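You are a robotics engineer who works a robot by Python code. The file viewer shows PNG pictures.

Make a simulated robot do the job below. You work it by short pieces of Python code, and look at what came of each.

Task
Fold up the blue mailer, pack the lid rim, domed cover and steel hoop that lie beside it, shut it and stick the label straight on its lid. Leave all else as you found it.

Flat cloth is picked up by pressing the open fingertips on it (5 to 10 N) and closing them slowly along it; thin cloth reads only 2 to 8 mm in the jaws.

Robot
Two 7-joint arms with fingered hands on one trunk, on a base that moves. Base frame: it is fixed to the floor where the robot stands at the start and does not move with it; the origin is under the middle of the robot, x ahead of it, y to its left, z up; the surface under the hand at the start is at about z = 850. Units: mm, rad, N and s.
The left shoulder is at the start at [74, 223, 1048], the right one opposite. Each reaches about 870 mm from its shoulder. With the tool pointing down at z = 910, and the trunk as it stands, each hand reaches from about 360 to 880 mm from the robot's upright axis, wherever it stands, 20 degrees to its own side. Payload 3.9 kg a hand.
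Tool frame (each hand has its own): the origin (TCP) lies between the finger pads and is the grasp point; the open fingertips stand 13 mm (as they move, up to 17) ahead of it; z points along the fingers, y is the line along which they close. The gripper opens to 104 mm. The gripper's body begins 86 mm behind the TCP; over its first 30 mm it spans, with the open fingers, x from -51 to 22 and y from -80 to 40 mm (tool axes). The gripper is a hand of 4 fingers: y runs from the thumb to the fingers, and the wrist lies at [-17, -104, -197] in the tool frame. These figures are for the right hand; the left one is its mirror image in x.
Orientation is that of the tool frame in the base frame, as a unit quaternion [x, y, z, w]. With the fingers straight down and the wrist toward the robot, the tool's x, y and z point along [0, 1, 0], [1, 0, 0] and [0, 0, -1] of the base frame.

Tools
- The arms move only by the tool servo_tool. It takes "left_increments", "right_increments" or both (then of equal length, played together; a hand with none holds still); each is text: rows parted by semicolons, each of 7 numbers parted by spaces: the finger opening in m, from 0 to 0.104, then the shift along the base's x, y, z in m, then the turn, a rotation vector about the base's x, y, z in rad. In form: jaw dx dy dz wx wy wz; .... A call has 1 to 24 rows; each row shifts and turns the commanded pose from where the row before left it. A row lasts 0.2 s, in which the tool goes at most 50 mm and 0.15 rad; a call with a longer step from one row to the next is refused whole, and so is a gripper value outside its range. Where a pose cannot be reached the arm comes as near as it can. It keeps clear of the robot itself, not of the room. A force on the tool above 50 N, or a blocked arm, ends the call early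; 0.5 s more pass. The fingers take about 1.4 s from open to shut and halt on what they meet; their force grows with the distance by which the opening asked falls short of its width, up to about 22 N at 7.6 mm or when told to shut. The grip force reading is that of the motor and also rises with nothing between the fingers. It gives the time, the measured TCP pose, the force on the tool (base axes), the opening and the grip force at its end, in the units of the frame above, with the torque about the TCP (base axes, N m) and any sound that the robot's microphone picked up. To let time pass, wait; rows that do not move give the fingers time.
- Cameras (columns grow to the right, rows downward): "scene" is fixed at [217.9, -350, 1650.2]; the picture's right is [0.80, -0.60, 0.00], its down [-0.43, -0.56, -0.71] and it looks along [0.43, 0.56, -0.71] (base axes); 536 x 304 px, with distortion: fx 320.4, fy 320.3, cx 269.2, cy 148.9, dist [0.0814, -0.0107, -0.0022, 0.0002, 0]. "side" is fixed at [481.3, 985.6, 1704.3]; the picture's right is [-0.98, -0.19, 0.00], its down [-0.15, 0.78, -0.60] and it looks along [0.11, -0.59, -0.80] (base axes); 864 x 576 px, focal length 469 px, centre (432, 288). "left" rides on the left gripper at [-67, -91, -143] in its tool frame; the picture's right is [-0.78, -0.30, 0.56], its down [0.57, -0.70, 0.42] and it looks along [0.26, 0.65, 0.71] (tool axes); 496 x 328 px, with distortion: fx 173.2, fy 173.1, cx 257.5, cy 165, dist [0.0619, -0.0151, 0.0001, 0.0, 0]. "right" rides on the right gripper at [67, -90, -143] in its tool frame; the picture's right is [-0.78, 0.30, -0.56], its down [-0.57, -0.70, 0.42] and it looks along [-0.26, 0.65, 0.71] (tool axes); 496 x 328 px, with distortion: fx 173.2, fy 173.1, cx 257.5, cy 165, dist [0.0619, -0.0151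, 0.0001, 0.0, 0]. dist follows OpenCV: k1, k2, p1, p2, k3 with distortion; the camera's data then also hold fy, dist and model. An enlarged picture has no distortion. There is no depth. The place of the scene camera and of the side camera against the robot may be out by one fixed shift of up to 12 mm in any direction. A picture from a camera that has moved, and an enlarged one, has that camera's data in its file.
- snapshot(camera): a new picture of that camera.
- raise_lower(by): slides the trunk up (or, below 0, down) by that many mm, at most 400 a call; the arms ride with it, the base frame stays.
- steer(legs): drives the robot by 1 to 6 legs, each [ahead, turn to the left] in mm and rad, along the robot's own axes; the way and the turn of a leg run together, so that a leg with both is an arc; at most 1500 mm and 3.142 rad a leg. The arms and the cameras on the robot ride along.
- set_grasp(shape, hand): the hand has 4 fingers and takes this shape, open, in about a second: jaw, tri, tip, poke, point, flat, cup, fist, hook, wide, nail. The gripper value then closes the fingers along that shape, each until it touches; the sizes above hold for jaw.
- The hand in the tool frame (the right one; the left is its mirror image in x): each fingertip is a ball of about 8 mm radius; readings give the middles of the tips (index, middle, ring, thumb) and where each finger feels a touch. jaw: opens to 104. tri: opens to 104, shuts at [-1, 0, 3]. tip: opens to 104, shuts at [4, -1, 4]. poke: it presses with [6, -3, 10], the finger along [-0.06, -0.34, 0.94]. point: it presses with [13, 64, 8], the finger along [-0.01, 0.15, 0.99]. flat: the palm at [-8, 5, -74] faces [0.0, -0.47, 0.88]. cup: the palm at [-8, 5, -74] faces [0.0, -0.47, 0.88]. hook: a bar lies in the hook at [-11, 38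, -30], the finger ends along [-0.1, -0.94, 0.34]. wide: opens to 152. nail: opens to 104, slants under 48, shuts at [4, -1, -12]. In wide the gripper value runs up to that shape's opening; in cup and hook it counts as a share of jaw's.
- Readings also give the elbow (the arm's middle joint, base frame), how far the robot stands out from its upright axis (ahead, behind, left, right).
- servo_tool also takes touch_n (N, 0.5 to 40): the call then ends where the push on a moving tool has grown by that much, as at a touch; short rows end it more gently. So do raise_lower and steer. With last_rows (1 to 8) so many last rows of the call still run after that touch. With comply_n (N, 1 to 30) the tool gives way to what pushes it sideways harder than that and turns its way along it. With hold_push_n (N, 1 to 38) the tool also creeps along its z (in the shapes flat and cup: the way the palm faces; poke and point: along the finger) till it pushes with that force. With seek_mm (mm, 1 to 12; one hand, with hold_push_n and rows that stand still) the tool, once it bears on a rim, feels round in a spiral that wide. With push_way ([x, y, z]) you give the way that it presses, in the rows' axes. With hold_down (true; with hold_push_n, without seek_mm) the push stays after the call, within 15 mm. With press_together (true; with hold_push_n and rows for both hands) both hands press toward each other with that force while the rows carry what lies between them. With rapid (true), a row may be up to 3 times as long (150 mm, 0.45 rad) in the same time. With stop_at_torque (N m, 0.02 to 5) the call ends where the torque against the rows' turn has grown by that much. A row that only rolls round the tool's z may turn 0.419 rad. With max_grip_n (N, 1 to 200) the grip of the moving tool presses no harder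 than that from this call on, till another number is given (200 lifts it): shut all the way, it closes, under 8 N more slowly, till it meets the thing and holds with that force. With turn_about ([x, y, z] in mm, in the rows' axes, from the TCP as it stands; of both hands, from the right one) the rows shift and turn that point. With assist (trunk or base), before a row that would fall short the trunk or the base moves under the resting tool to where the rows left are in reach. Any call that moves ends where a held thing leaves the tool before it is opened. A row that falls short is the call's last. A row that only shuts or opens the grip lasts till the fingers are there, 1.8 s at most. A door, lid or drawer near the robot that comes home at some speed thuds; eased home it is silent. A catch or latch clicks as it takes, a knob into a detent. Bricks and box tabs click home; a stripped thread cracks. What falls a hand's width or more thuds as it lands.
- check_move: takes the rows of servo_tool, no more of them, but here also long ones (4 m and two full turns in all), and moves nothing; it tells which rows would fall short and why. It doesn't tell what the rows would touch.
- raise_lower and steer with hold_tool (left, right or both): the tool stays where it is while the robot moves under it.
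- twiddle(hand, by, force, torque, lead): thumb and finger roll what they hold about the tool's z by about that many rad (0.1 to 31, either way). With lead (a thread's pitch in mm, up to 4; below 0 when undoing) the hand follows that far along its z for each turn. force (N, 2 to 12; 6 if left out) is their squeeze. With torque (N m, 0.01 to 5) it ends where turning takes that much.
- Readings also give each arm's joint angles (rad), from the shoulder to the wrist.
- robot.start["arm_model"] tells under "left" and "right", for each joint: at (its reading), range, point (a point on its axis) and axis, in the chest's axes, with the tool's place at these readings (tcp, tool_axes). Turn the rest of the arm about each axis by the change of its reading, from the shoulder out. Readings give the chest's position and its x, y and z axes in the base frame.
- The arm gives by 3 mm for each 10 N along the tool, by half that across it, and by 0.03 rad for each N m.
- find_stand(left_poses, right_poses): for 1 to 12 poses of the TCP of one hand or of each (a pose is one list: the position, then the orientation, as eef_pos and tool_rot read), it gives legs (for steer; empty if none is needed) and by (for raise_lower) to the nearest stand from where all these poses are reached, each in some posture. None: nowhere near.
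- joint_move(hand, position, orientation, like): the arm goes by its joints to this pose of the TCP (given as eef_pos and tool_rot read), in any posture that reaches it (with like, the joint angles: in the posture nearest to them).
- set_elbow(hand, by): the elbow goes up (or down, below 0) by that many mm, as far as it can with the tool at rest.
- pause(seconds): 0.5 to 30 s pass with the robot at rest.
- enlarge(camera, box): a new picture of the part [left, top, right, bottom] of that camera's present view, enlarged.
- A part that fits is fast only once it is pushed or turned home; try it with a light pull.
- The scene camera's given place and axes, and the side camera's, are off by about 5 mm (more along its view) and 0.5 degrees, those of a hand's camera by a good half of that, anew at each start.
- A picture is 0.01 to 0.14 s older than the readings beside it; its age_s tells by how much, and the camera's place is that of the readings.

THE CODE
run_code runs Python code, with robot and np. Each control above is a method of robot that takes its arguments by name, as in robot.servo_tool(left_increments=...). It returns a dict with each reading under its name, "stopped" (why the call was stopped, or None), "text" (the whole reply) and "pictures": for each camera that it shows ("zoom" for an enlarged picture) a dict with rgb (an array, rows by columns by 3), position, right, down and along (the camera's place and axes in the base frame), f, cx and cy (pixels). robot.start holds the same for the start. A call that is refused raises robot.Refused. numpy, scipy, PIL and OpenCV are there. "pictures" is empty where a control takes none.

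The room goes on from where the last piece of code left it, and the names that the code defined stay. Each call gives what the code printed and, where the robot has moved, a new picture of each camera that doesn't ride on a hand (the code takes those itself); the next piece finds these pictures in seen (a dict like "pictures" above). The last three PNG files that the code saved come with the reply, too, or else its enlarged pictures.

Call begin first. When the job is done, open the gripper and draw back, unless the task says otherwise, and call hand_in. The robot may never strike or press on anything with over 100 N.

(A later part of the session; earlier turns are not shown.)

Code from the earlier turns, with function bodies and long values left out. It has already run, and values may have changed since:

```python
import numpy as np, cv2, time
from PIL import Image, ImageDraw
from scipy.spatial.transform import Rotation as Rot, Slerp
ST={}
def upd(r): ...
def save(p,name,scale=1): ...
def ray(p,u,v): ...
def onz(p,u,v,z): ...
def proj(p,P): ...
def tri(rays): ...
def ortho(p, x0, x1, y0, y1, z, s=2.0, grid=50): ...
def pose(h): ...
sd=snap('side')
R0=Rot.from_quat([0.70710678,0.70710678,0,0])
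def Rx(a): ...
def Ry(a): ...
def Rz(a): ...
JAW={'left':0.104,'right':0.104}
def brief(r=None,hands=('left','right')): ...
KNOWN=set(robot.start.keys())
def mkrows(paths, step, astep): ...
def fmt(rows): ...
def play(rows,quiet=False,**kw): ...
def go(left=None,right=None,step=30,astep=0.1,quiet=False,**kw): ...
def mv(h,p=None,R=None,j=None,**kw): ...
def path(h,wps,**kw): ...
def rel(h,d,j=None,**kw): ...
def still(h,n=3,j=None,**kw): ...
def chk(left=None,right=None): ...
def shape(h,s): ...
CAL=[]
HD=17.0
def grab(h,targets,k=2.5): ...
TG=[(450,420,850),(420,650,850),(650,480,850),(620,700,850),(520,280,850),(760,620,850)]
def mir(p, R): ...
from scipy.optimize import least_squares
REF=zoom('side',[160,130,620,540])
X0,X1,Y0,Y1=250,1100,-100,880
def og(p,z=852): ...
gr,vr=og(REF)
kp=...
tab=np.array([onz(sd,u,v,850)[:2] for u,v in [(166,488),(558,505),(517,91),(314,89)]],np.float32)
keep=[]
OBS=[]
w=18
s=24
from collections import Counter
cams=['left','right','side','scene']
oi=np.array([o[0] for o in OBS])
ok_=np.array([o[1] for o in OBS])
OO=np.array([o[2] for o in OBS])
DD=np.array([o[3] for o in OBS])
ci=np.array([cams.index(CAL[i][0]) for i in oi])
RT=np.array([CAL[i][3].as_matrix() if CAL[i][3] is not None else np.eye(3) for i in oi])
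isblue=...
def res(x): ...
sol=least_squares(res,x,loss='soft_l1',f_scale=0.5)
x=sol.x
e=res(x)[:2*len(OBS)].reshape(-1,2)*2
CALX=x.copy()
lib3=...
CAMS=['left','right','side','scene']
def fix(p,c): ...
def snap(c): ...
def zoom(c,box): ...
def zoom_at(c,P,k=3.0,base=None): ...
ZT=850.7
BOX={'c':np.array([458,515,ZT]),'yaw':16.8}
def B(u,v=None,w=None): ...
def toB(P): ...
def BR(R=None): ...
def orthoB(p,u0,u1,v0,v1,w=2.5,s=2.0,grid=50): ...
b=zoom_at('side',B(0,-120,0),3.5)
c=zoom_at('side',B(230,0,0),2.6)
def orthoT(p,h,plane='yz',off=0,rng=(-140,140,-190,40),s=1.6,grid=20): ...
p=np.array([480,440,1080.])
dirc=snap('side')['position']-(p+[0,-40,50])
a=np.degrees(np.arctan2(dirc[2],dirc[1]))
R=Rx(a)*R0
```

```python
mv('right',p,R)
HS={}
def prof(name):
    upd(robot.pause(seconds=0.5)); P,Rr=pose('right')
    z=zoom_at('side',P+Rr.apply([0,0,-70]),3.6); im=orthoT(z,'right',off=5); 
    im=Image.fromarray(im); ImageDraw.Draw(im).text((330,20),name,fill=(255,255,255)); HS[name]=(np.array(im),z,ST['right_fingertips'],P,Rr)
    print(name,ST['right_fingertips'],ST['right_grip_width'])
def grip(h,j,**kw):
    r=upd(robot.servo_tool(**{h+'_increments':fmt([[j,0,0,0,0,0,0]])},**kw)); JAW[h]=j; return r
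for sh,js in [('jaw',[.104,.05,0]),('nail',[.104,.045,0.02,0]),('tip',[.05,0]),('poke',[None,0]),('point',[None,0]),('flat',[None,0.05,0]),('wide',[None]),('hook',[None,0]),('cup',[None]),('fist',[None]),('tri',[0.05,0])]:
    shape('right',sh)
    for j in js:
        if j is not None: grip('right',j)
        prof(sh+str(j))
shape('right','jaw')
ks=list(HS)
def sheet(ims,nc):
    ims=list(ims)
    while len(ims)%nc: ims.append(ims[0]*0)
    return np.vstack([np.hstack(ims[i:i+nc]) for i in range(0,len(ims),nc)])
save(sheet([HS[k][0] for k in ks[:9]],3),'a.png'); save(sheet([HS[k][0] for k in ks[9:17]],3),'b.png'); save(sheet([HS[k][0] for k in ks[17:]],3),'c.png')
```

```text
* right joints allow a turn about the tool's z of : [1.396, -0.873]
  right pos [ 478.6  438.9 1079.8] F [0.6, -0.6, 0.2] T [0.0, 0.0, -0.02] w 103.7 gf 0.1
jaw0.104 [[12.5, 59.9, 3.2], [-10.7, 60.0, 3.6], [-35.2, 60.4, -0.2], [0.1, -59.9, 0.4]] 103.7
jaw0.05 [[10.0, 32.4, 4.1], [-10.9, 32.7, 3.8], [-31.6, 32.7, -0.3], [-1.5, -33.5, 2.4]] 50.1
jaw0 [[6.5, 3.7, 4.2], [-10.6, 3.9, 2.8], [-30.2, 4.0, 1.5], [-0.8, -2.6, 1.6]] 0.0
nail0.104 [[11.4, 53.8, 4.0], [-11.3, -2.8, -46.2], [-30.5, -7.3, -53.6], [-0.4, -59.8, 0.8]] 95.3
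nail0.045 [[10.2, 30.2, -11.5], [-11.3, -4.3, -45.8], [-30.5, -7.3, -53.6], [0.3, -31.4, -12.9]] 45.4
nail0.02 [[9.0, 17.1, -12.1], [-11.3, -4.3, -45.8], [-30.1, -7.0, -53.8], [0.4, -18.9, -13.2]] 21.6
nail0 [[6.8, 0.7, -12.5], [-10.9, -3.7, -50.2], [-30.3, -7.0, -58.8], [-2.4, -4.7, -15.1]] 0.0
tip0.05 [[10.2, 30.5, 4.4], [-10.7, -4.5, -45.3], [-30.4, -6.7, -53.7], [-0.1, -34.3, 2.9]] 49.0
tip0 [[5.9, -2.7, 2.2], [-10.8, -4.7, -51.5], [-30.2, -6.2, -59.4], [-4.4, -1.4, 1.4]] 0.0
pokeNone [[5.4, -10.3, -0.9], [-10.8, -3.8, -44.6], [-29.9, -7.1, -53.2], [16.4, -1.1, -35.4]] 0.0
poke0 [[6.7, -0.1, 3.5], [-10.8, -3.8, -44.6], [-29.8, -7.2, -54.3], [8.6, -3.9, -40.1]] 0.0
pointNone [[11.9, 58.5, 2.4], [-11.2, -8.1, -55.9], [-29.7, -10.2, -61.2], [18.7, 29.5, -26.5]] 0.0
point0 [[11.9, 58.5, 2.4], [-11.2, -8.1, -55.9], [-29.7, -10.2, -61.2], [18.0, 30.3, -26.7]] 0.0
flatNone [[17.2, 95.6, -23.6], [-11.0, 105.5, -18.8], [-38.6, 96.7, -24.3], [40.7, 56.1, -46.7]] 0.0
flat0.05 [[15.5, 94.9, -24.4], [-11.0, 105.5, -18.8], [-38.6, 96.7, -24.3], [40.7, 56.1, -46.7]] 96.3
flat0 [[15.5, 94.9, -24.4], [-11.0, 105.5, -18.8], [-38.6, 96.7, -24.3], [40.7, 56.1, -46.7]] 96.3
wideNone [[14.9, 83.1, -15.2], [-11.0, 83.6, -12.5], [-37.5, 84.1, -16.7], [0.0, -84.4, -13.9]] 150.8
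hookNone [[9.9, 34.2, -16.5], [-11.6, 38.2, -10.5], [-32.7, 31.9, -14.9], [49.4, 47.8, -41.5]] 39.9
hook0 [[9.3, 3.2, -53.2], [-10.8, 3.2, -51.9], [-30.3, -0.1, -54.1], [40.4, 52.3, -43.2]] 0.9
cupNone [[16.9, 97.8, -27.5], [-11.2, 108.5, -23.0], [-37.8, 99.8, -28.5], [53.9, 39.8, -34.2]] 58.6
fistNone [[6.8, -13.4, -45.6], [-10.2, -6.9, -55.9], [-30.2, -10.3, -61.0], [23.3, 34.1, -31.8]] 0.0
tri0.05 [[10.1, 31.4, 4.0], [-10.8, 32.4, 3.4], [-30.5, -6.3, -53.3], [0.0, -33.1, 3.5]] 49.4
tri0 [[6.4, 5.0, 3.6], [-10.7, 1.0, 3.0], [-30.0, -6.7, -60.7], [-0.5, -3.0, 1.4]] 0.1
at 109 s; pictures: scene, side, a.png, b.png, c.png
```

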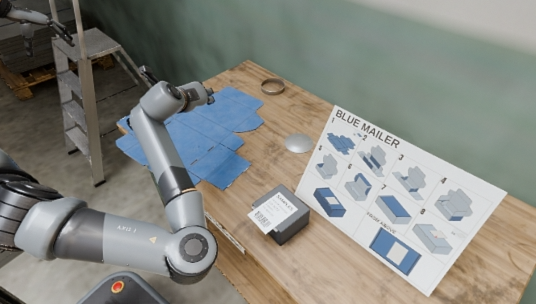

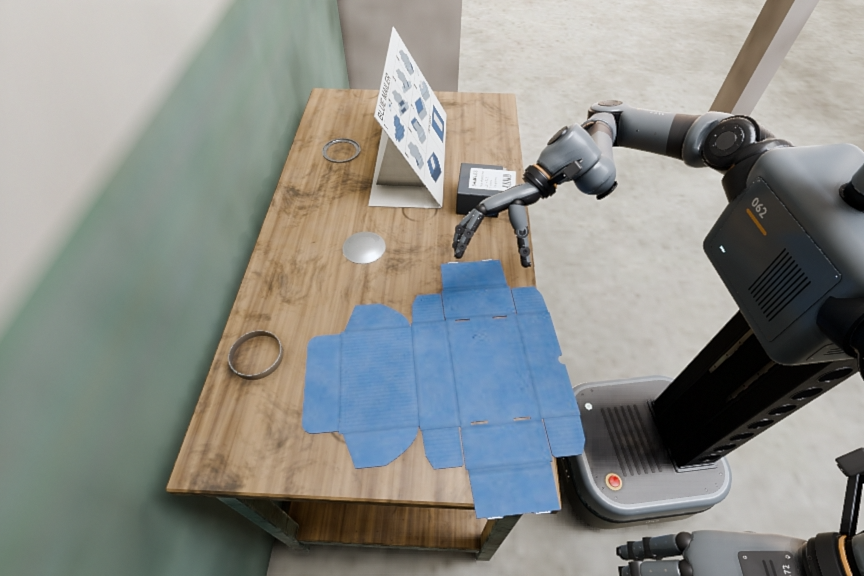

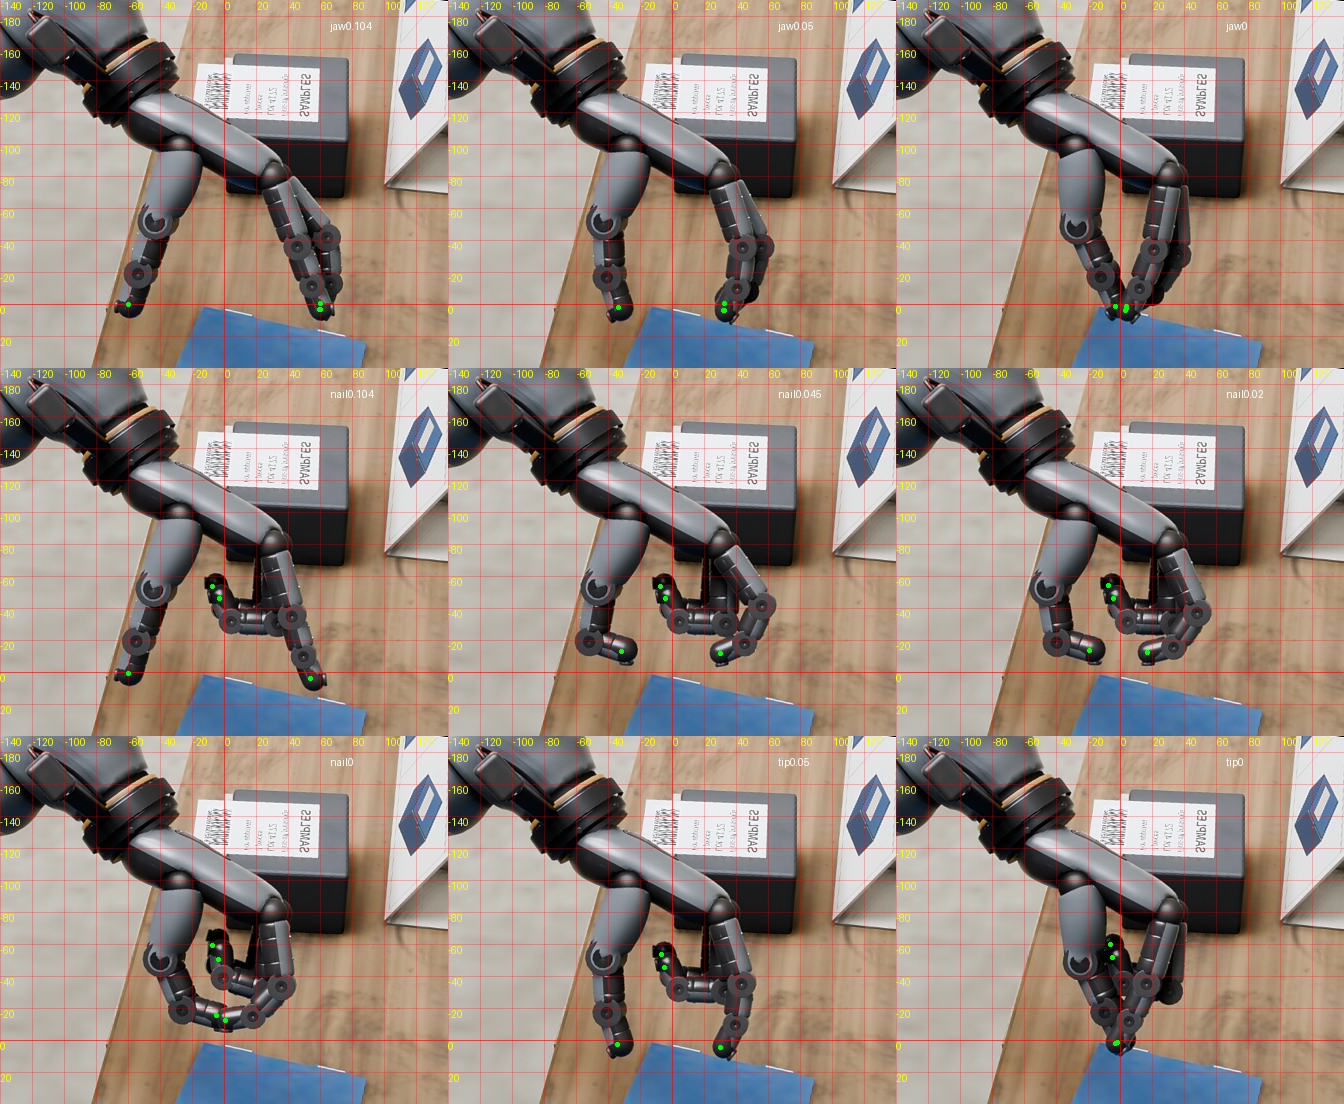

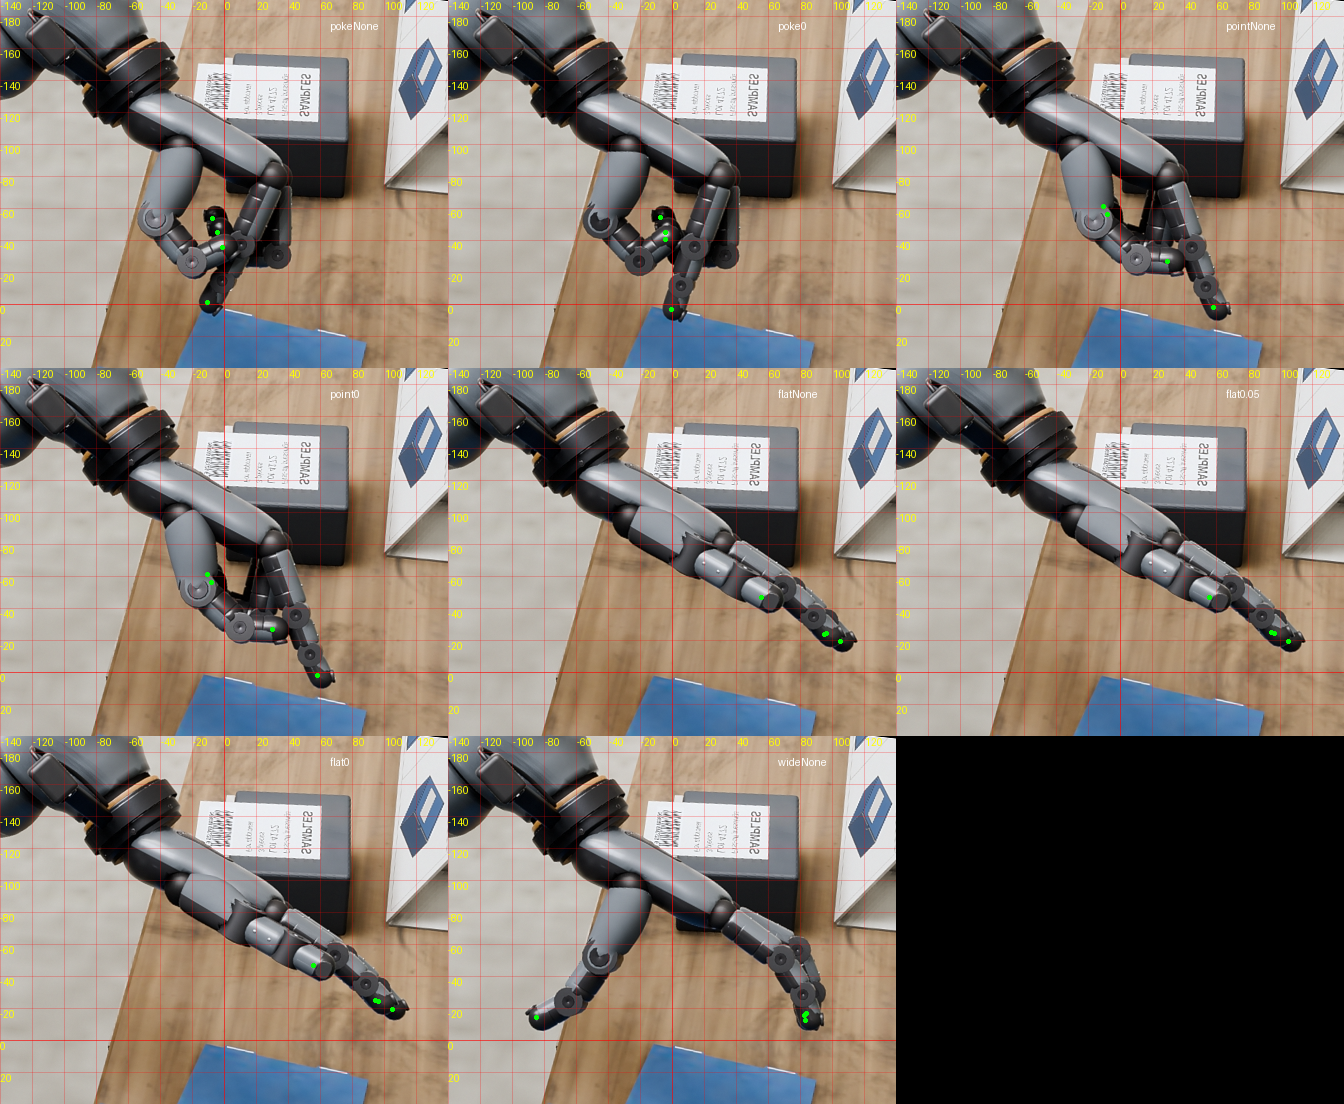

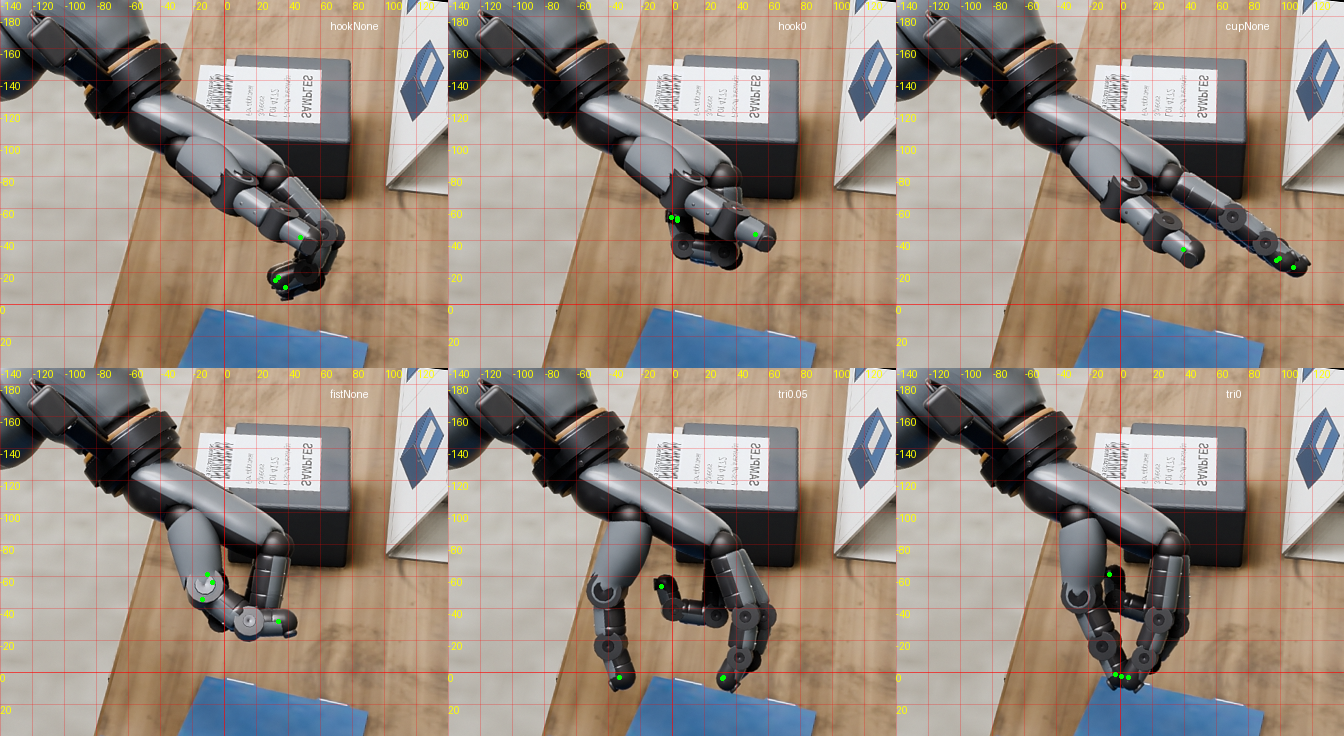

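```python
def tipT(h,i): return np.array(ST[h+'_fingertips'][i],float)
def tips(h,box=True):
    P,R=pose(h); T=P+R.apply(np.array(ST[h+'_fingertips'],float))
    return toB(T) if box else T
def at(pB,R,t):
    "TCP pose so that tool point t lies at box point pB"
    return B(pB)-R.apply(np.array(t,float)),R
mv('right',B(15,-30,150),BR(Rz(70)),0.08)
shape('left','flat'); print(ST['left_fingertips'])
tl=tipT('left',1)
for yaw in (0,-20,-35,-50):
    R=BR(Rz(yaw))
    print(yaw,chk(left=[at((-200,120,100),R,tl),at((-200,120,-25),R,tl),at((-135,90,-25),R,tl),at((-125,90,35),R,tl),at((-55,90,55),R,tl)]))
```

```text
* right joints allow a turn about the tool's z of : [3.491, -2.793]
  right pos [ 472.   504.6 1000.5] F [0.6, -0.7, -0.2] T [-0.01, 0.02, -0.01] w 79.3 gf 0.0
[[-16.3, 93.4, -21.0], [11.0, 101.8, -14.4], [38.4, 91.8, -19.4], [-48.7, 50.4, -45.1]]
0 left hand would fall short: row 1, 2, 3, 4, 5 (row 1: joint 4 at its end (1 is at the shoulder); short by 304.0 mm and 0.122 rad; another posture of the arm reaches the last pose; with assist the robot looks for a place from which the rows are in reach)
left fingertips at the last pose, as now bent (base frame): [[370.0, 573.0, 912.0], [371.0, 601.0, 906.0], [354.0, 624.0, 910.0], [338.0, 529.0, 936.0]]
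-20 left hand would fall short: row 1, 2, 3, 4, 5 (row 1: joint 4 at its end (1 is at the shoulder); short by 275.0 mm and 0.14 rad; another posture of the arm reaches the last pose; with assist the robot looks for a place from which the rows are in reach)
left fingertips at the last pose, as now bent (base frame): [[360.0, 575.0, 912.0], [371.0, 601.0, 906.0], [363.0, 629.0, 910.0], [316.0, 544.0, 936.0]]
-35 left hand would fall short: row 1, 2, 3, 4, 5 (row 1: joint 4 at its end (1 is at the shoulder); short by 246.0 mm and 0.314 rad; another posture of the arm reaches the last pose; with assist the robot looks for a place from which the rows are in reach)
left fingertips at the last pose, as now bent (base frame): [[353.0, 578.0, 912.0], [371.0, 601.0, 906.0], [370.0, 630.0, 910.0], [303.0, 561.0, 936.0]]
-50 left hand would fall short: row 1, 2, 3, 4, 5 (row 1: joint 4 at its end (1 is at the shoulder); short by 215.0 mm and 0.471 rad; another posture of the arm reaches the last pose; with assist the robot looks for a place from which the rows are in reach)
left fingertips at the last pose, as now bent (base frame): [[348.0, 584.0, 912.0], [371.0, 601.0, 906.0], [377.0, 629.0, 910.0], [295.0, 579.0, 936.0]]
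at 114 s; pictures: scene, side
```

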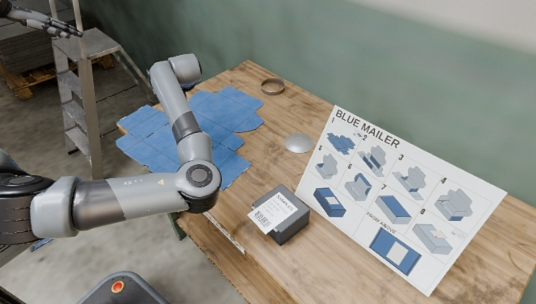

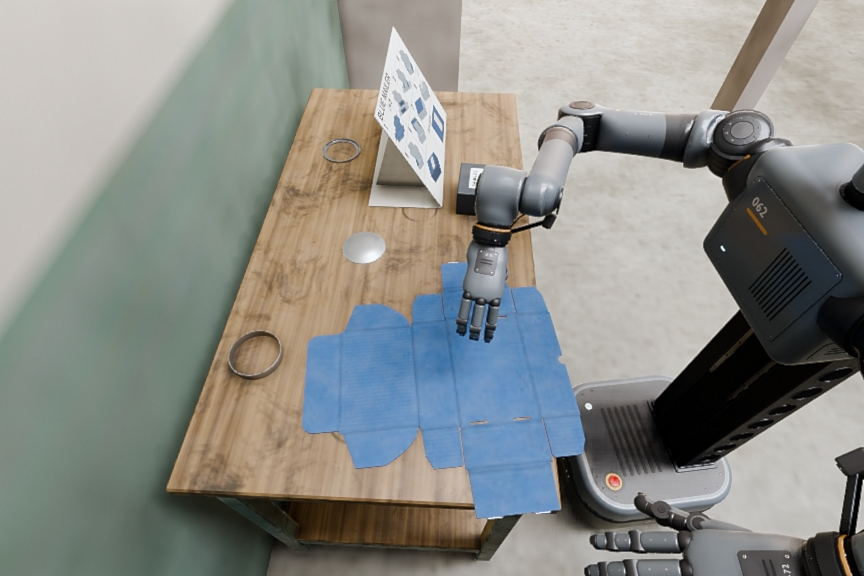

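```python
lib4=r'''
AM=robot.start['arm_model']
def _rot(a,t):
    K=np.array([[0,-a[2],a[1]],[a[2],0,-a[0]],[-a[1],a[0],0]]); return np.eye(3)+np.sin(t)*K+(1-np.cos(t))*K@K
_AM={h:{k:np.array(v,float) for k,v in AM[h].items()} for h in AM}
for h in _AM: _AM[h]['axis']/=np.linalg.norm(_AM[h]['axis'],axis=1)[:,None]
def chest(): return np.array(ST['chest position'],float),np.array(ST['chest axes'],float).T
def mkchest(x,y,hd,z): return np.array([x,y,z],float),Rz(hd).as_matrix()
def fk(h,q,ch=None):
    m=_AM[h]; t,R=ch if ch is not None else chest(); t=t.copy(); R=R.copy(); pts=[];axs=[]
    for i in range(7):
        pts.append(R@m['point'][i]+t); axs.append(R@m['axis'][i])
        Q=_rot(m['axis'][i],q[i]-m['at'][i]); t=t+R@(m['point'][i]-Q@m['point'][i]); R=R@Q
    return R@m['tcp']+t, R@m['tool_axes'].T, np.array(pts), np.array(axs)
def ik(h,p,R,q0,ch=None,it=60,center=0.02):
    m=_AM[h]; lo,hi=m['range'][:,0]+0.03,m['range'][:,1]-0.03; q=np.clip(np.array(q0,float),lo,hi); Rm=R.as_matrix()
    for k in range(it):
        P,Q,pts,axs=fk(h,q,ch)
        e=np.concatenate([(p-P)/300,Rot.from_matrix(Rm@Q.T).as_rotvec()])
        if np.linalg.norm(e)<2e-3 and k>6: break
        J=np.vstack([np.cross(axs,P-pts).T/300,axs.T])
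        s=(2*q-lo-hi)/(hi-lo); g=-s**5*center*10
        W=np.ones(7)
        for _ in range(2):
            Jw=J*W; Ji=Jw.T@np.linalg.inv(Jw@Jw.T+1e-3*np.eye(6))
            dq=W*(Ji@e+(np.eye(7)-Ji@Jw)@g*(k<it-15))
            bad=((q<=lo+1e-6)&(dq<0))|((q>=hi-1e-6)&(dq>0))
            if not bad.any(): break
            W[bad]=0
        n=np.abs(dq).max()
        if n>0.3: dq*=0.3/n
        q=np.clip(q+dq,lo,hi)
    P,Q,pts,axs=fk(h,q,ch)
    err=np.linalg.norm(p-P)+300*np.linalg.norm(Rot.from_matrix(Rm@Q.T).as_rotvec())
    return q,err,pts
def qnow(h): return np.array(ST[h+'_joint angles'],float)
def margin(h,q): m=_AM[h]['range']; return np.minimum(q-m[:,0],m[:,1]-q)
QS=[[0.22,1.127,0.574,2.258,1.281,-1.906,0.473],[1.26,0.5,-0.69,1.83,0.76,-1.93,1.13],[0.6,0.6,0,1.6,0,-0.5,0],[0.3,1.2,0.3,1.6,1.0,-0.8,0]]
def trace(h,wps,ch=None,q0=None,verbose=True):
    q=qnow(h) if q0 is None else q0; out=[]
    for w in wps:
        q,e,pts=ik(h,np.array(w[0],float),w[1],q,ch); out.append((q,e,pts))
        if verbose: print('   err %.0f'%e,'q',np.round(q,2).tolist(),'minmargin %.2f j%d'%(margin(h,q).min(),margin(h,q).argmin()+1),'elbow',pts[3].round(0),'wrist',pts[5].round(0))
    return out
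def standB(du,dv,dyaw,z):
    P=B(du,dv,0); return mkchest(P[0],P[1],BOX['yaw']+dyaw,z)
'''
open('lib4.py','w').write(lib4); exec(lib4)
for h in('left','right'):
    P,Q,pts,axs=fk(h,qnow(h)); print(P,ST[h+'_eef_pos'],pts[3],ST[h+'_elbow'],(Rot.from_matrix(Q)*pose(h)[1].inv()).magnitude(),qnow(h).round(2).tolist())
print(toB(chest()[0]))
for du,zc in [(-556,1168),(-556,1300),(-680,1168),(-680,1250)]:
  for yaw in (0,-35):
    R=BR(Rz(yaw)); print(du,zc,yaw)
    trace('left',[at((-200,120,-25),R,tl),at((-135,90,-25),R,tl),at((-55,90,55),R,tl)],standB(du,0,0,zc))
```

```text
[ 231.9  877.3 1131.8] [232.3, 876.4, 1129.9] [-143.8  868.1 1102.1] [-142.4, 870.1, 1097.4] 0.0025915722938635644 [-0.02, 1.28, 0.64, 2.22, 1.47, -1.64, 0.32]
[ 473.4  505.1 1001.7] [472.3, 504.6, 1000.3] [ 341.1   85.8 1122.6] [342.3, 83.4, 1121.8] 0.0018098591719227558 [1.07, 0.89, -0.84, 1.87, 1.48, -1.18, -0.1]
[-555.7  -16.5  318.1]
-556 1168 0
   err 153 q [-1.12, 2.54, 0.12, 2.48, -0.48, -0.69, 2.74] minmargin 0.03 j2 elbow [  17.  841. 1296.] wrist [  62.  664. 1002.]
   err 136 q [-1.12, 2.54, 0.36, 2.48, -0.08, -0.68, 2.48] minmargin 0.03 j2 elbow [  23.  837. 1298.] wrist [ 121.  641. 1029.]
   err 61 q [-1.12, 2.54, 0.8, 2.48, 0.61, -0.86, 2.05] minmargin 0.03 j2 elbow [  29.  829. 1306.] wrist [ 193.  597. 1100.]
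-556 1168 -35
   err 13 q [-1.11, 2.54, 0.05, 2.48, -0.79, -0.66, 2.45] minmargin 0.03 j2 elbow [  15.  842. 1296.] wrist [  34.  668. 1000.]
   err 11 q [-1.12, 2.54, 0.28, 2.43, -0.48, -0.53, 2.28] minmargin 0.03 j2 elbow [  21.  839. 1297.] wrist [ 101.  656. 1015.]
   err 0 q [-0.79, 2.5, 0.27, 2.4, -0.04, -0.27, 2.04] minmargin 0.06 j2 elbow [  -6.  824. 1341.] wrist [ 178.  673. 1088.]
-556 1300 0
   err 194 q [-1.12, 2.54, 0.07, 2.48, -0.33, -0.83, 2.58] minmargin 0.03 j2 elbow [  16.  842. 1427.] wrist [  60.  677. 1126.]
   err 205 q [-1.12, 2.54, 0.23, 2.48, -0.16, -0.74, 2.51] minmargin 0.03 j2 elbow [  20.  839. 1429.] wrist [  97.  659. 1143.]
   err 145 q [-1.12, 2.54, 0.46, 2.48, 0.13, -0.74, 2.34] minmargin 0.03 j2 elbow [  24.  836. 1431.] wrist [ 144.  635. 1172.]
-556 1300 -35
   err 0 q [-0.4, 1.17, -0.92, 2.24, -0.31, -0.52, 0.9] minmargin 0.27 j4 elbow [-219.  832. 1176.] wrist [  31.  661. 1008.]
   err 0 q [-0.1, 1.08, -1.05, 2.18, -0.11, -0.64, 0.84] minmargin 0.33 j4 elbow [-157.  840. 1142.] wrist [ 102.  651. 1008.]
   err 0 q [0.2, 1.19, -1.02, 2.29, 0.28, -0.77, 0.77] minmargin 0.22 j4 elbow [ -94.  872. 1178.] wrist [ 178.  673. 1088.]
-680 1168 0
   err 80 q [-1.12, 2.54, 0.48, 2.48, 0.18, -0.87, 2.31] minmargin 0.03 j2 elbow [ -94.  800. 1300.] wrist [  29.  597. 1045.]
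   err 109 q [-1.12, 2.54, 0.61, 2.43, 0.34, -0.75, 2.2] minmargin 0.03 j2 elbow [ -92.  798. 1302.] wrist [  62.  594. 1064.]
   err 81 q [-1.12, 2.54, 0.85, 2.3, 0.71, -0.75, 1.91] minmargin 0.03 j2 elbow [ -89.  794. 1307.] wrist [ 131.  597. 1117.]
-680 1168 -35
   err 3 q [-1.12, 2.54, 0.33, 2.22, -0.59, -0.34, 2.45] minmargin 0.03 j2 elbow [ -97.  803. 1298.] wrist [  30.  662. 1010.]
   err 38 q [-1.12, 2.54, 0.46, 2.15, -0.32, -0.23, 2.24] minmargin 0.03 j2 elbow [ -95.  801. 1299.] wrist [  83.  664. 1036.]
   err 17 q [-1.12, 2.54, 0.71, 2.09, 0.78, -0.23, 1.25] minmargin 0.03 j2 elbow [ -91.  796. 1304.] wrist [ 167.  679. 1096.]
-680 1250 0
   err 148 q [-1.12, 2.54, 0.33, 2.46, -0.03, -0.71, 2.44] minmargin 0.03 j2 elbow [ -97.  803. 1380.] wrist [   4.  619. 1103.]
   err 178 q [-1.12, 2.54, 0.45, 2.38, 0.12, -0.64, 2.34] minmargin 0.03 j2 elbow [ -95.  801. 1381.] wrist [  47.  624. 1117.]
   err 139 q [-1.12, 2.54, 0.65, 2.29, 0.44, -0.63, 2.1] minmargin 0.03 j2 elbow [ -91.  797. 1385.] wrist [ 109.  624. 1157.]
-680 1250 -35
   err 80 q [-1.12, 2.54, 0.26, 2.16, -0.89, -0.32, 2.72] minmargin 0.03 j2 elbow [ -99.  804. 1379.] wrist [  11.  686. 1075.]
   err 105 q [-1.12, 2.54, 0.37, 2.1, -0.72, -0.23, 2.61] minmargin 0.03 j2 elbow [ -96.  802. 1380.] wrist [  56.  683. 1096.]
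   err 85 q [-1.12, 2.54, 0.54, 2.09, 0.27, -0.18, 1.69] minmargin 0.03 j2 elbow [ -93.  799. 1383.] wrist [ 133.  687. 1142.]
at 114 s; pictures: none, as the robot has not moved
```

```python
lib5=r'''
def dens(wps,step=60,astep=0.35):
    out=[(np.array(wps[0][0],float),wps[0][1])]
    for w in wps[1:]:
        p0,Ra=out[-1]; p1,Rb=np.array(w[0],float),w[1]; rv=(Rb*Ra.inv()).as_rotvec()
        k=max(1,int(np.ceil(np.linalg.norm(p1-p0)/step)),int(np.ceil(np.linalg.norm(rv)/astep)))
        for s in range(1,k+1): out.append((p0+(p1-p0)*s/k,Rot.from_rotvec(rv*s/k)*Ra))
    return out
SEEDS=[[0.22,1.127,0.574,2.258,1.281,-1.906,0.473],[1.26,0.5,-0.69,1.83,0.76,-1.93,1.13],[0.6,0.6,0,1.6,0,-0.5,0],[0.3,1.2,-0.8,1.8,0,-0.8,0.8],[-0.3,0.8,-0.8,2.1,0,-0.6,0.8],[1.0,0.9,-0.8,1.8,1.5,-1.2,0],[0.8,1.4,-1.0,1.4,1.5,-0.8,-0.5],[0.5,0.3,0,1.7,-1,-1,1.5]]
def plan(h,wps,ch=None,verbose=True,seeds=None):
    D=dens(wps); best=None
    for s in (seeds or [qnow(h)]+SEEDS):
        q,e,pts=ik(h,*D[0],s,ch)
        if e>5 and best is not None: continue
        o=trace(h,D,ch,q,False)
        err=max(x[1] for x in o); mg=min(margin(h,x[0]).min() for x in o)
        jump=max([np.abs(a[0]-b[0]).max() for a,b in zip(o,o[1:])]+[0])
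        ez=min(x[2][3][2] for x in o)
        sc=-err/10*(err>3)+min(mg,0.45)-max(0,jump-0.6)-max(0,980-ez)/200-0.03*np.abs(o[0][0]-qnow(h)).sum()
        if best is None or sc>best[0]: best=(sc,err,mg,jump,o)
    sc,err,mg,jump,o=best
    if verbose: print('  %s err %.0f margin %.2f jump %.2f'%(h,err,mg,jump),'q0',np.round(o[0][0],2).tolist(),'q1',np.round(o[-1][0],2).tolist(),'elbow',toB(o[0][2][3]).round(0),toB(o[-1][2][3]).round(0))
    return o
def jm(h,p,R,like=None):
    kw={} if like is None else {'like':[float(x) for x in like]}
    r=upd(robot.joint_move(hand=h,position=[float(x) for x in p],orientation=[float(x) for x in R.as_quat()],**kw)); brief(r,[h]); return r
'''
open('lib5.py','w').write(lib5); exec(lib5)
t0=time.time()
for du,zc in [(-556,1300),(-620,1280),(-680,1250)]:
  print(du,zc); plan('right',[(B(15,-30,15),BR(Rz(70)))],standB(du,-16,1,zc))
  for yaw in (-20,-40):
    R=BR(Rz(yaw)); print(yaw,end='')
    plan('left',[at((-200,120,-25),R,tl),at((-135,90,-25),R,tl),at((-55,90,55),R,tl)],standB(du,-16,1,zc))
print(time.time()-t0)
```

```text
-556 1300
  right err 0 margin 0.95 jump 0.00 q0 [1.02, 0.75, -1.44, 1.56, 1.38, -0.55, -0.24] q1 [1.02, 0.75, -1.44, 1.56, 1.38, -0.55, -0.24] elbow [-227. -367.  356.] [-227. -367.  356.]
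-20  left err 0 margin 0.23 jump 0.16 q0 [-0.76, 0.66, -0.66, 2.25, -0.3, -0.66, 0.51] q1 [-0.16, 0.71, -0.72, 2.28, 0.05, -1.09, 0.59] elbow [-680.  349.  273.] [-519.  382.  218.]
-40  left err 0 margin 0.24 jump 0.19 q0 [-0.47, 1.16, -0.79, 2.25, -0.03, -0.45, 0.54] q1 [0.17, 1.23, -0.94, 2.27, 0.46, -0.69, 0.55] elbow [-578.  459.  330.] [-440.  471.  335.]
-620 1280
  right err 0 margin 0.97 jump 0.00 q0 [0.95, 0.56, -1.11, 1.26, 1.44, -0.8, -0.52] q1 [0.95, 0.56, -1.11, 1.26, 1.44, -0.8, -0.52] elbow [-287. -324.  304.] [-287. -324.  304.]
-20  left err 0 margin 0.25 jump 0.15 q0 [-0.47, 0.8, -0.72, 2.26, -0.16, -0.81, 0.65] q1 [0.07, 0.74, -0.71, 2.18, 0.23, -1.13, 0.62] elbow [-667.  393.  233.] [-514.  388.  204.]
-40  left err 0 margin 0.28 jump 0.21 q0 [-0.07, 1.31, -1.02, 2.23, 0.05, -0.47, 0.76] q1 [0.53, 1.25, -1.13, 2.16, 0.65, -0.64, 0.57] elbow [-556.  481.  330.] [-442.  466.  346.]
-680 1250
  right err 0 margin 0.76 jump 0.00 q0 [1.07, 0.36, -0.93, 0.86, 1.49, -0.95, -0.77] q1 [1.07, 0.36, -0.93, 0.86, 1.49, -0.95, -0.77] elbow [-325. -260.  289.] [-325. -260.  289.]
-20  left err 0 margin 0.25 jump 0.15 q0 [-0.3, 0.74, -0.66, 2.26, 0.04, -0.95, 0.54] q1 [0.23, 0.65, -0.64, 2.06, 0.36, -1.21, 0.53] elbow [-682.  387.  180.] [-525.  367.  171.]
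-40  left err 0 margin 0.27 jump 0.15 q0 [-0.08, 1.16, -0.76, 2.24, 0.48, -0.66, 0.35] q1 [0.45, 1.02, -0.8, 2.01, 0.87, -0.88, 0.25] elbow [-614.  466.  265.] [-491.  436.  263.]
5.100306034088135
at 114 s; pictures: none, as the robot has not moved
```

```python
upd(robot.raise_lower(by=122)); upd(robot.steer(legs=[[-50,0]])); print(toB(chest()[0]))
KNOWN|={"left joints allow a turn about the tool's z of ","right joints allow a turn about the tool's z of ","left joints allow a turn about the tool's z of","right joints allow a turn about the tool's z of"}
RL=BR(Rz(-30))
o=plan('left',[at((-220,130,80),RL,tl),at((-200,120,-25),RL,tl),at((-135,90,-25),RL,tl),at((-55,90,55),RL,tl)])
jm('left',*at((-220,130,80),RL,tl),like=o[0][0])
mv('right',B(15,-30,60),BR(Rz(70)),0.08)
print(chk(left=[at((-200,120,-25),RL,tl),at((-135,90,-25),RL,tl),at((-125,90,35),RL,tl),at((-55,90,55),RL,tl)]))
print(tips('left'),tips('right'))
```

```text
[-607.7  -17.   436.2]
  left err 131 margin 0.03 jump 0.19 q0 [-1.12, 2.54, 0.09, 2.43, -0.71, -0.64, 2.46] q1 [-1.12, 2.54, 0.41, 2.14, -0.4, -0.26, 2.36] elbow [-390.  408.  564.] [-384.  401.  567.]
  left pos [ 99.9 607.9 916.5] F [0.9, 0.3, -0.1] T [-0.04, 0.0, -0.01] w 96.0 gf 0.1
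  right pos [473.3 504.6 908.5] F [-0.2, 1.0, 0.8] T [0.01, 0.0, 0.01] w 79.3 gf 0.0
left hand would fall short: row 1, 2, 3, 4 (row 1: joint 1, 2 at its end (1 is at the shoulder); short by 103.0 mm and 0.0 rad; another posture of the arm reaches the last pose; with assist the robot looks for a place from which the rows are in reach)
left fingertips at the last pose, as now bent (base frame): [[358.0, 575.0, 915.0], [375.0, 600.0, 910.0], [373.0, 629.0, 915.0], [314.0, 561.0, 938.0]]
[[-239.3  108.9   89.2]
 [-215.4  127.    85.8]
 [-209.4  156.4   90.3]
 [-285.9  106.   112.7]] [[ 22.6  18.2  53.2]
 [ 42.2  10.3  53.6]
 [ 63.8   2.5  58.3]
 [ -1.  -77.2  55.2]]
at 123 s; pictures: scene, side
```

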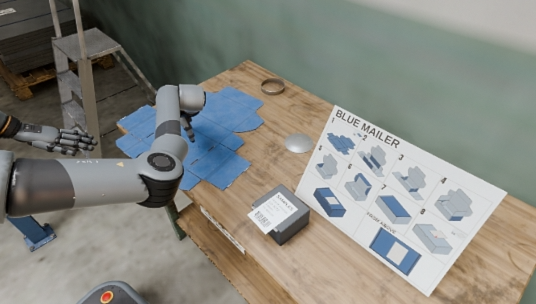

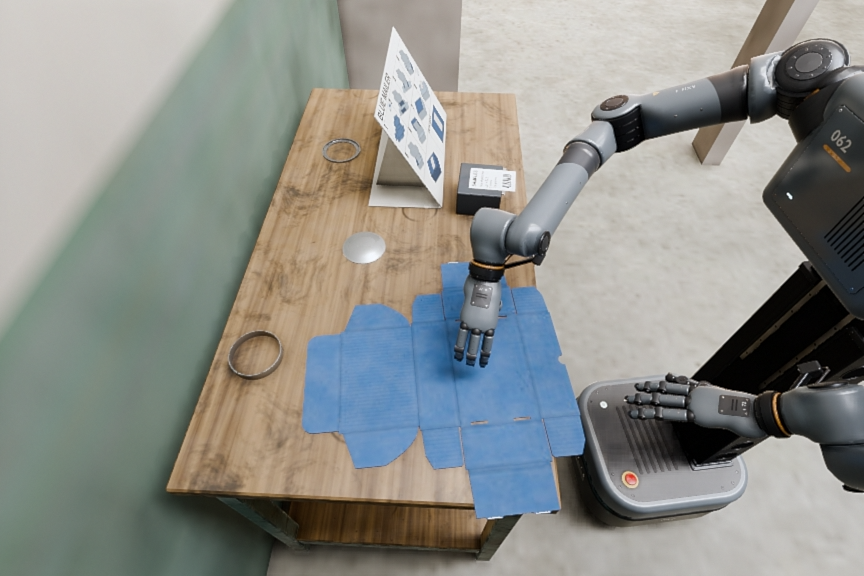

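```python
src=open('lib5.py').read().replace("if e>5 and best is not None: continue","if e>5 and best is not None and best[1]<5: continue")
src+=r'''
def jprev(h,q1,n=8):
    q0=qnow(h)
    for s in np.linspace(0,1,n):
        P,Q,pts,_=fk(h,q0+(np.array(q1)-q0)*s); t=np.array(ST[h+'_fingertips'])@Q.T+P
        print('   tcp',toB(P).round(0),'tip1',toB(t[1]).round(0),'wrist',toB(pts[5]).round(0),'elbow',toB(pts[3]).round(0))
'''
open('lib5.py','w').write(src); exec(src)
print(qnow('left').round(2).tolist())
o=plan('left',[at((-200,230,60),RL,tl),at((-200,120,-25),RL,tl),at((-135,90,-25),RL,tl),at((-55,90,55),RL,tl)])
jprev('left',o[0][0])
```

```text
[-1.18, 2.5, 0.13, 2.42, -0.69, -0.64, 2.41]
  left err 0 margin 0.19 jump 0.57 q0 [-0.77, 1.77, -0.3, 2.29, -0.44, -0.19, 1.58] q1 [0.47, 1.21, -1.18, 2.2, 0.35, -0.75, 0.91] elbow [-568.  491.  484.] [-437.  461.  340.]
   tcp [-313.  170.   66.] tip1 [-215.  126.   86.] wrist [-395.  237.  262.] elbow [-392.  414.  558.]
   tcp [-300.  203.   66.] tip1 [-202.  160.   84.] wrist [-385.  257.  265.] elbow [-419.  431.  560.]
   tcp [-292.  232.   65.] tip1 [-193.  189.   82.] wrist [-379.  276.  266.] elbow [-446.  447.  558.]
   tcp [-289.  254.   64.] tip1 [-190.  212.   79.] wrist [-375.  294.  266.] elbow [-473.  460.  551.]
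   tcp [-289.  269.   61.] tip1 [-189.  228.   76.] wrist [-373.  310.  264.] elbow [-499.  472.  541.]
   tcp [-290.  277.   57.] tip1 [-191.  236.   72.] wrist [-373.  323.  259.] elbow [-525.  481.  525.]
   tcp [-292.  278.   51.] tip1 [-193.  235.   68.] wrist [-374.  332.  252.] elbow [-548.  488.  507.]
   tcp [-294.  271.   45.] tip1 [-196.  227.   65.] wrist [-376.  338.  242.] elbow [-568.  491.  484.]
at 123 s; pictures: none, as the robot has not moved
```

```python
P1=at((-205,200,0),RL,tl)
q,e,pts=ik('left',*P1,[-0.3,1.0,-0.9,2.2,0,-0.6,0.8]); print(q.round(2).tolist(),e); jprev('left',q)
if e<3:
    jm('left',*P1,like=q); print(qnow('left').round(2).tolist())
    print(chk(left=[at((-200,120,-25),RL,tl),at((-135,90,-25),RL,tl),at((-125,90,35),RL,tl),at((-55,90,55),RL,tl)]))
```

```text
[-0.49, 1.39, -0.64, 2.27, -0.06, -0.38, 0.9] 0.046412395245422865
   tcp [-313.  170.   66.] tip1 [-215.  126.   86.] wrist [-395.  237.  262.] elbow [-392.  414.  558.]
   tcp [-287.  230.   67.] tip1 [-188.  189.   87.] wrist [-382.  268.  266.] elbow [-433.  439.  561.]
   tcp [-277.  278.   66.] tip1 [-176.  241.   84.] wrist [-376.  296.  266.] elbow [-475.  461.  552.]
   tcp [-278.  310.   59.] tip1 [-176.  277.   74.] wrist [-375.  318.  260.] elbow [-514.  477.  534.]
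   tcp [-285.  324.   45.] tip1 [-182.  291.   58.] wrist [-378.  332.  248.] elbow [-548.  488.  505.]
   tcp [-293.  317.   25.] tip1 [-190.  283.   38.] wrist [-381.  336.  229.] elbow [-576.  493.  468.]
   tcp [-298.  289.    4.] tip1 [-197.  251.   18.] wrist [-382.  329.  206.] elbow [-596.  491.  426.]
   tcp [-299.  241.  -14.] tip1 [-201.  197.    5.] wrist [-381.  308.  182.] elbow [-606.  483.  380.]
  left pos [ 96.6 678.3 835.8] F [0.4, 0.7, 0.8] T [-0.02, -0.04, 0.03] w 96.0 gf 0.1
[-0.48, 1.4, -0.66, 2.27, -0.08, -0.39, 0.93]
every row is in reach
left fingertips at the last pose, as now bent (base frame): [[357.0, 575.0, 916.0], [375.0, 600.0, 911.0], [373.0, 629.0, 916.0], [313.0, 561.0, 939.0]]
at 125 s; pictures: scene, side
```

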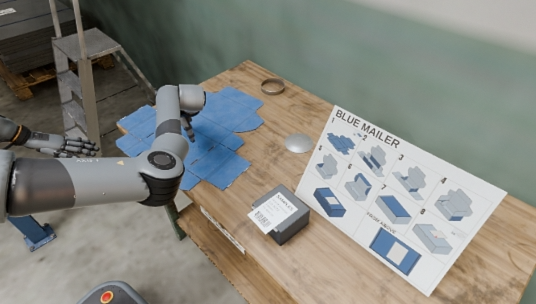

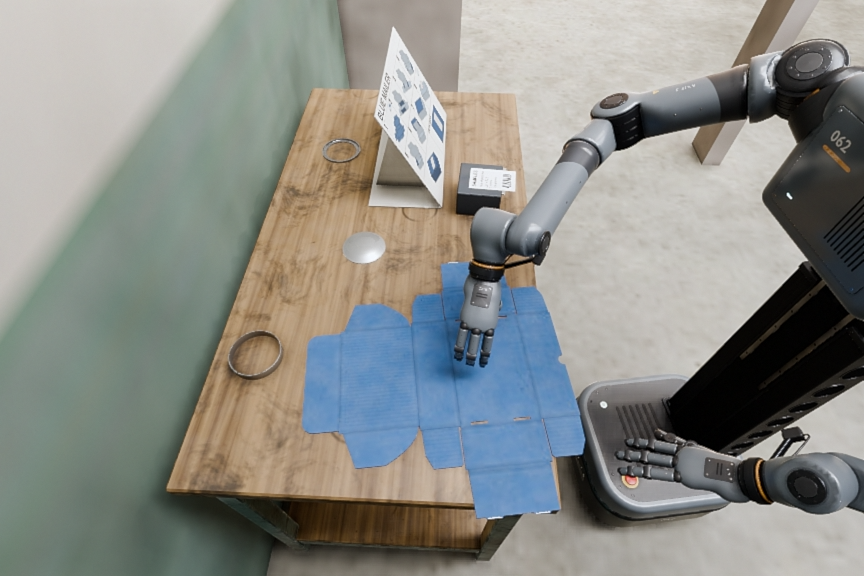

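```python
mv('right',B(5,-30,28),BR(Rz(80)),0.08)
r=rel('right',[0,0,-22],step=4,touch_n=3); print(tips('right'))
r=still('right',4,hold_push_n=14,hold_down=True); print(r['text']); print(tips('right'))
tl=tipT('left',1)
path('left',[at((-200,100,-28),RL,tl),at((-137,70,-28),RL,tl)],step=20); print(tips('left'))
save(zoom_at('side',B(-60,30,0),3),'a.png'); save(snap('left'),'b.png',2)
```

```text
right pos [460.1 501.9 878.8] F [-0.1, 0.4, 0.0] T [0.01, 0.01, 0.02] w 79.3 gf 0.0
STOPPED: stopped in row 6 (right hand): the force on the tool changed by as much as was asked; the commanded pose now lies on the row's line, as far along as the tool got
  * right_touch : [None, [-12.9, 48.9, 13.4], None, None]
  * stopped in row 6 (right hand) : the force on the tool changed by as much as was asked; the commanded pose now lies on the row's line, as far along as the tool got
  right pos [461.5 503.9 865.9] F [0.5, -0.7, 1.9] T [0.07, -0.03, -0.06] w 79.8 gf 0.0
[[  2.4  21.3  10.8]
 [ 23.1  16.9  11. ]
 [ 45.8  13.   15.5]
 [ -4.3 -76.8  12.5]]
  * left_mean force : [0.1, -0.14, 0.13]
  * right_mean force : [-0.27, -0.55, 10.29]
  * right_still pressing with : 14
  * right_touch : [None, [-9.1, 48.4, 11.9], None, [3.6, -55.6, 11.1]]
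  right pos [460.1 505.  863.2] F [-1.2, 0.3, 14.2] T [0.05, 0.0, 0.03] w 79.8 gf 0.1
t: 129.0
left_eef_pos: [94.6, 678.2, 835.7]
left_tool_rot: [0.786, 0.618, 0.002, -0.001]
left_wrist_force: [0.6, -0.4, 0.7]
left_mean force: [0.1, -0.14, 0.13]
left_wrist_torque: [0.0, 0.02, -0.02]
left_grip_width: 96.0
left_finger_force: 0.1
left_shape: flat
left_fingertips: [[-17.1, 94.9, -23.0], [10.5, 106.6, -19.5], [38.9, 97.2, -24.0], [-42.8, 56.0, -46.8]]
left_joint angles: [-0.475, 1.401, -0.663, 2.267, -0.075, -0.384, 0.927]
left_elbow: [-264.7, 827.2, 1227.8]
right_eef_pos: [460.1, 505.0, 863.2]
right_tool_rot: [-0.054, 0.999, 0.005, 0.003]
right_wrist_force: [-1.2, 0.3, 14.2]
right_mean force: [-0.27, -0.55, 10.29]
right_still pressing with: 14
right_wrist_torque: [0.05, 0.0, 0.03]
right_grip_width: 79.8
right_finger_force: 0.1
right_shape: jaw
right_fingertips: [[10.3, 48.5, 4.7], [-11.3, 46.3, 3.1], [-33.8, 47.9, -0.3], [-0.1, -49.2, 2.5]]
right_touch: [-, [-9.1, 48.4, 11.9], -, [3.6, -55.6, 11.1]]
right_joint angles: [0.895, 0.541, -1.04, 1.264, 1.485, -0.892, -0.75]
right_elbow: [268.7, 141.3, 1150.8]
right joints allow a turn about the tool's z of: [2.793, -0.524]
trunk travel left (down, up): [-742.0, 198.0]
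robot x, y, heading: [-131.0, 343.4, 0.309]
stands out: [668.0, 240.0, 579.0, 389.0]
chest position: [-132.0, 342.2, 1289.9]
chest axes: [[0.9543, 0.2989, 0.0019], [-0.2989, 0.9543, -0.0001], [-0.0019, -0.0005, 1.0]]
[[  1.4  22.7   8.2]
 [ 22.3  16.8   9.9]
 [ 44.7  14.4  13.5]
 [ -5.3 -75.3   9.5]]
  * left_touch : [None, None, [40.1, 73.2, -55.0], None]
  * right_still pressing with : 14
  * right_touch : [[16.7, 50.3, 12.3], [-8.7, 48.4, 12.0], None, [3.5, -53.4, 12.2]]
  left pos [191.5 573.1 803.3] F [-4.0, -0.5, -2.1] T [-0.01, -0.03, 0.02] w 96.0 gf 0.0
[[-161.9   51.4  -25. ]
 [-138.    69.5  -28.7]
 [-134.4   98.3  -26.9]
 [-208.2   48.4   -0.9]]
at 131 s; pictures: scene, side, a.png, b.png
```

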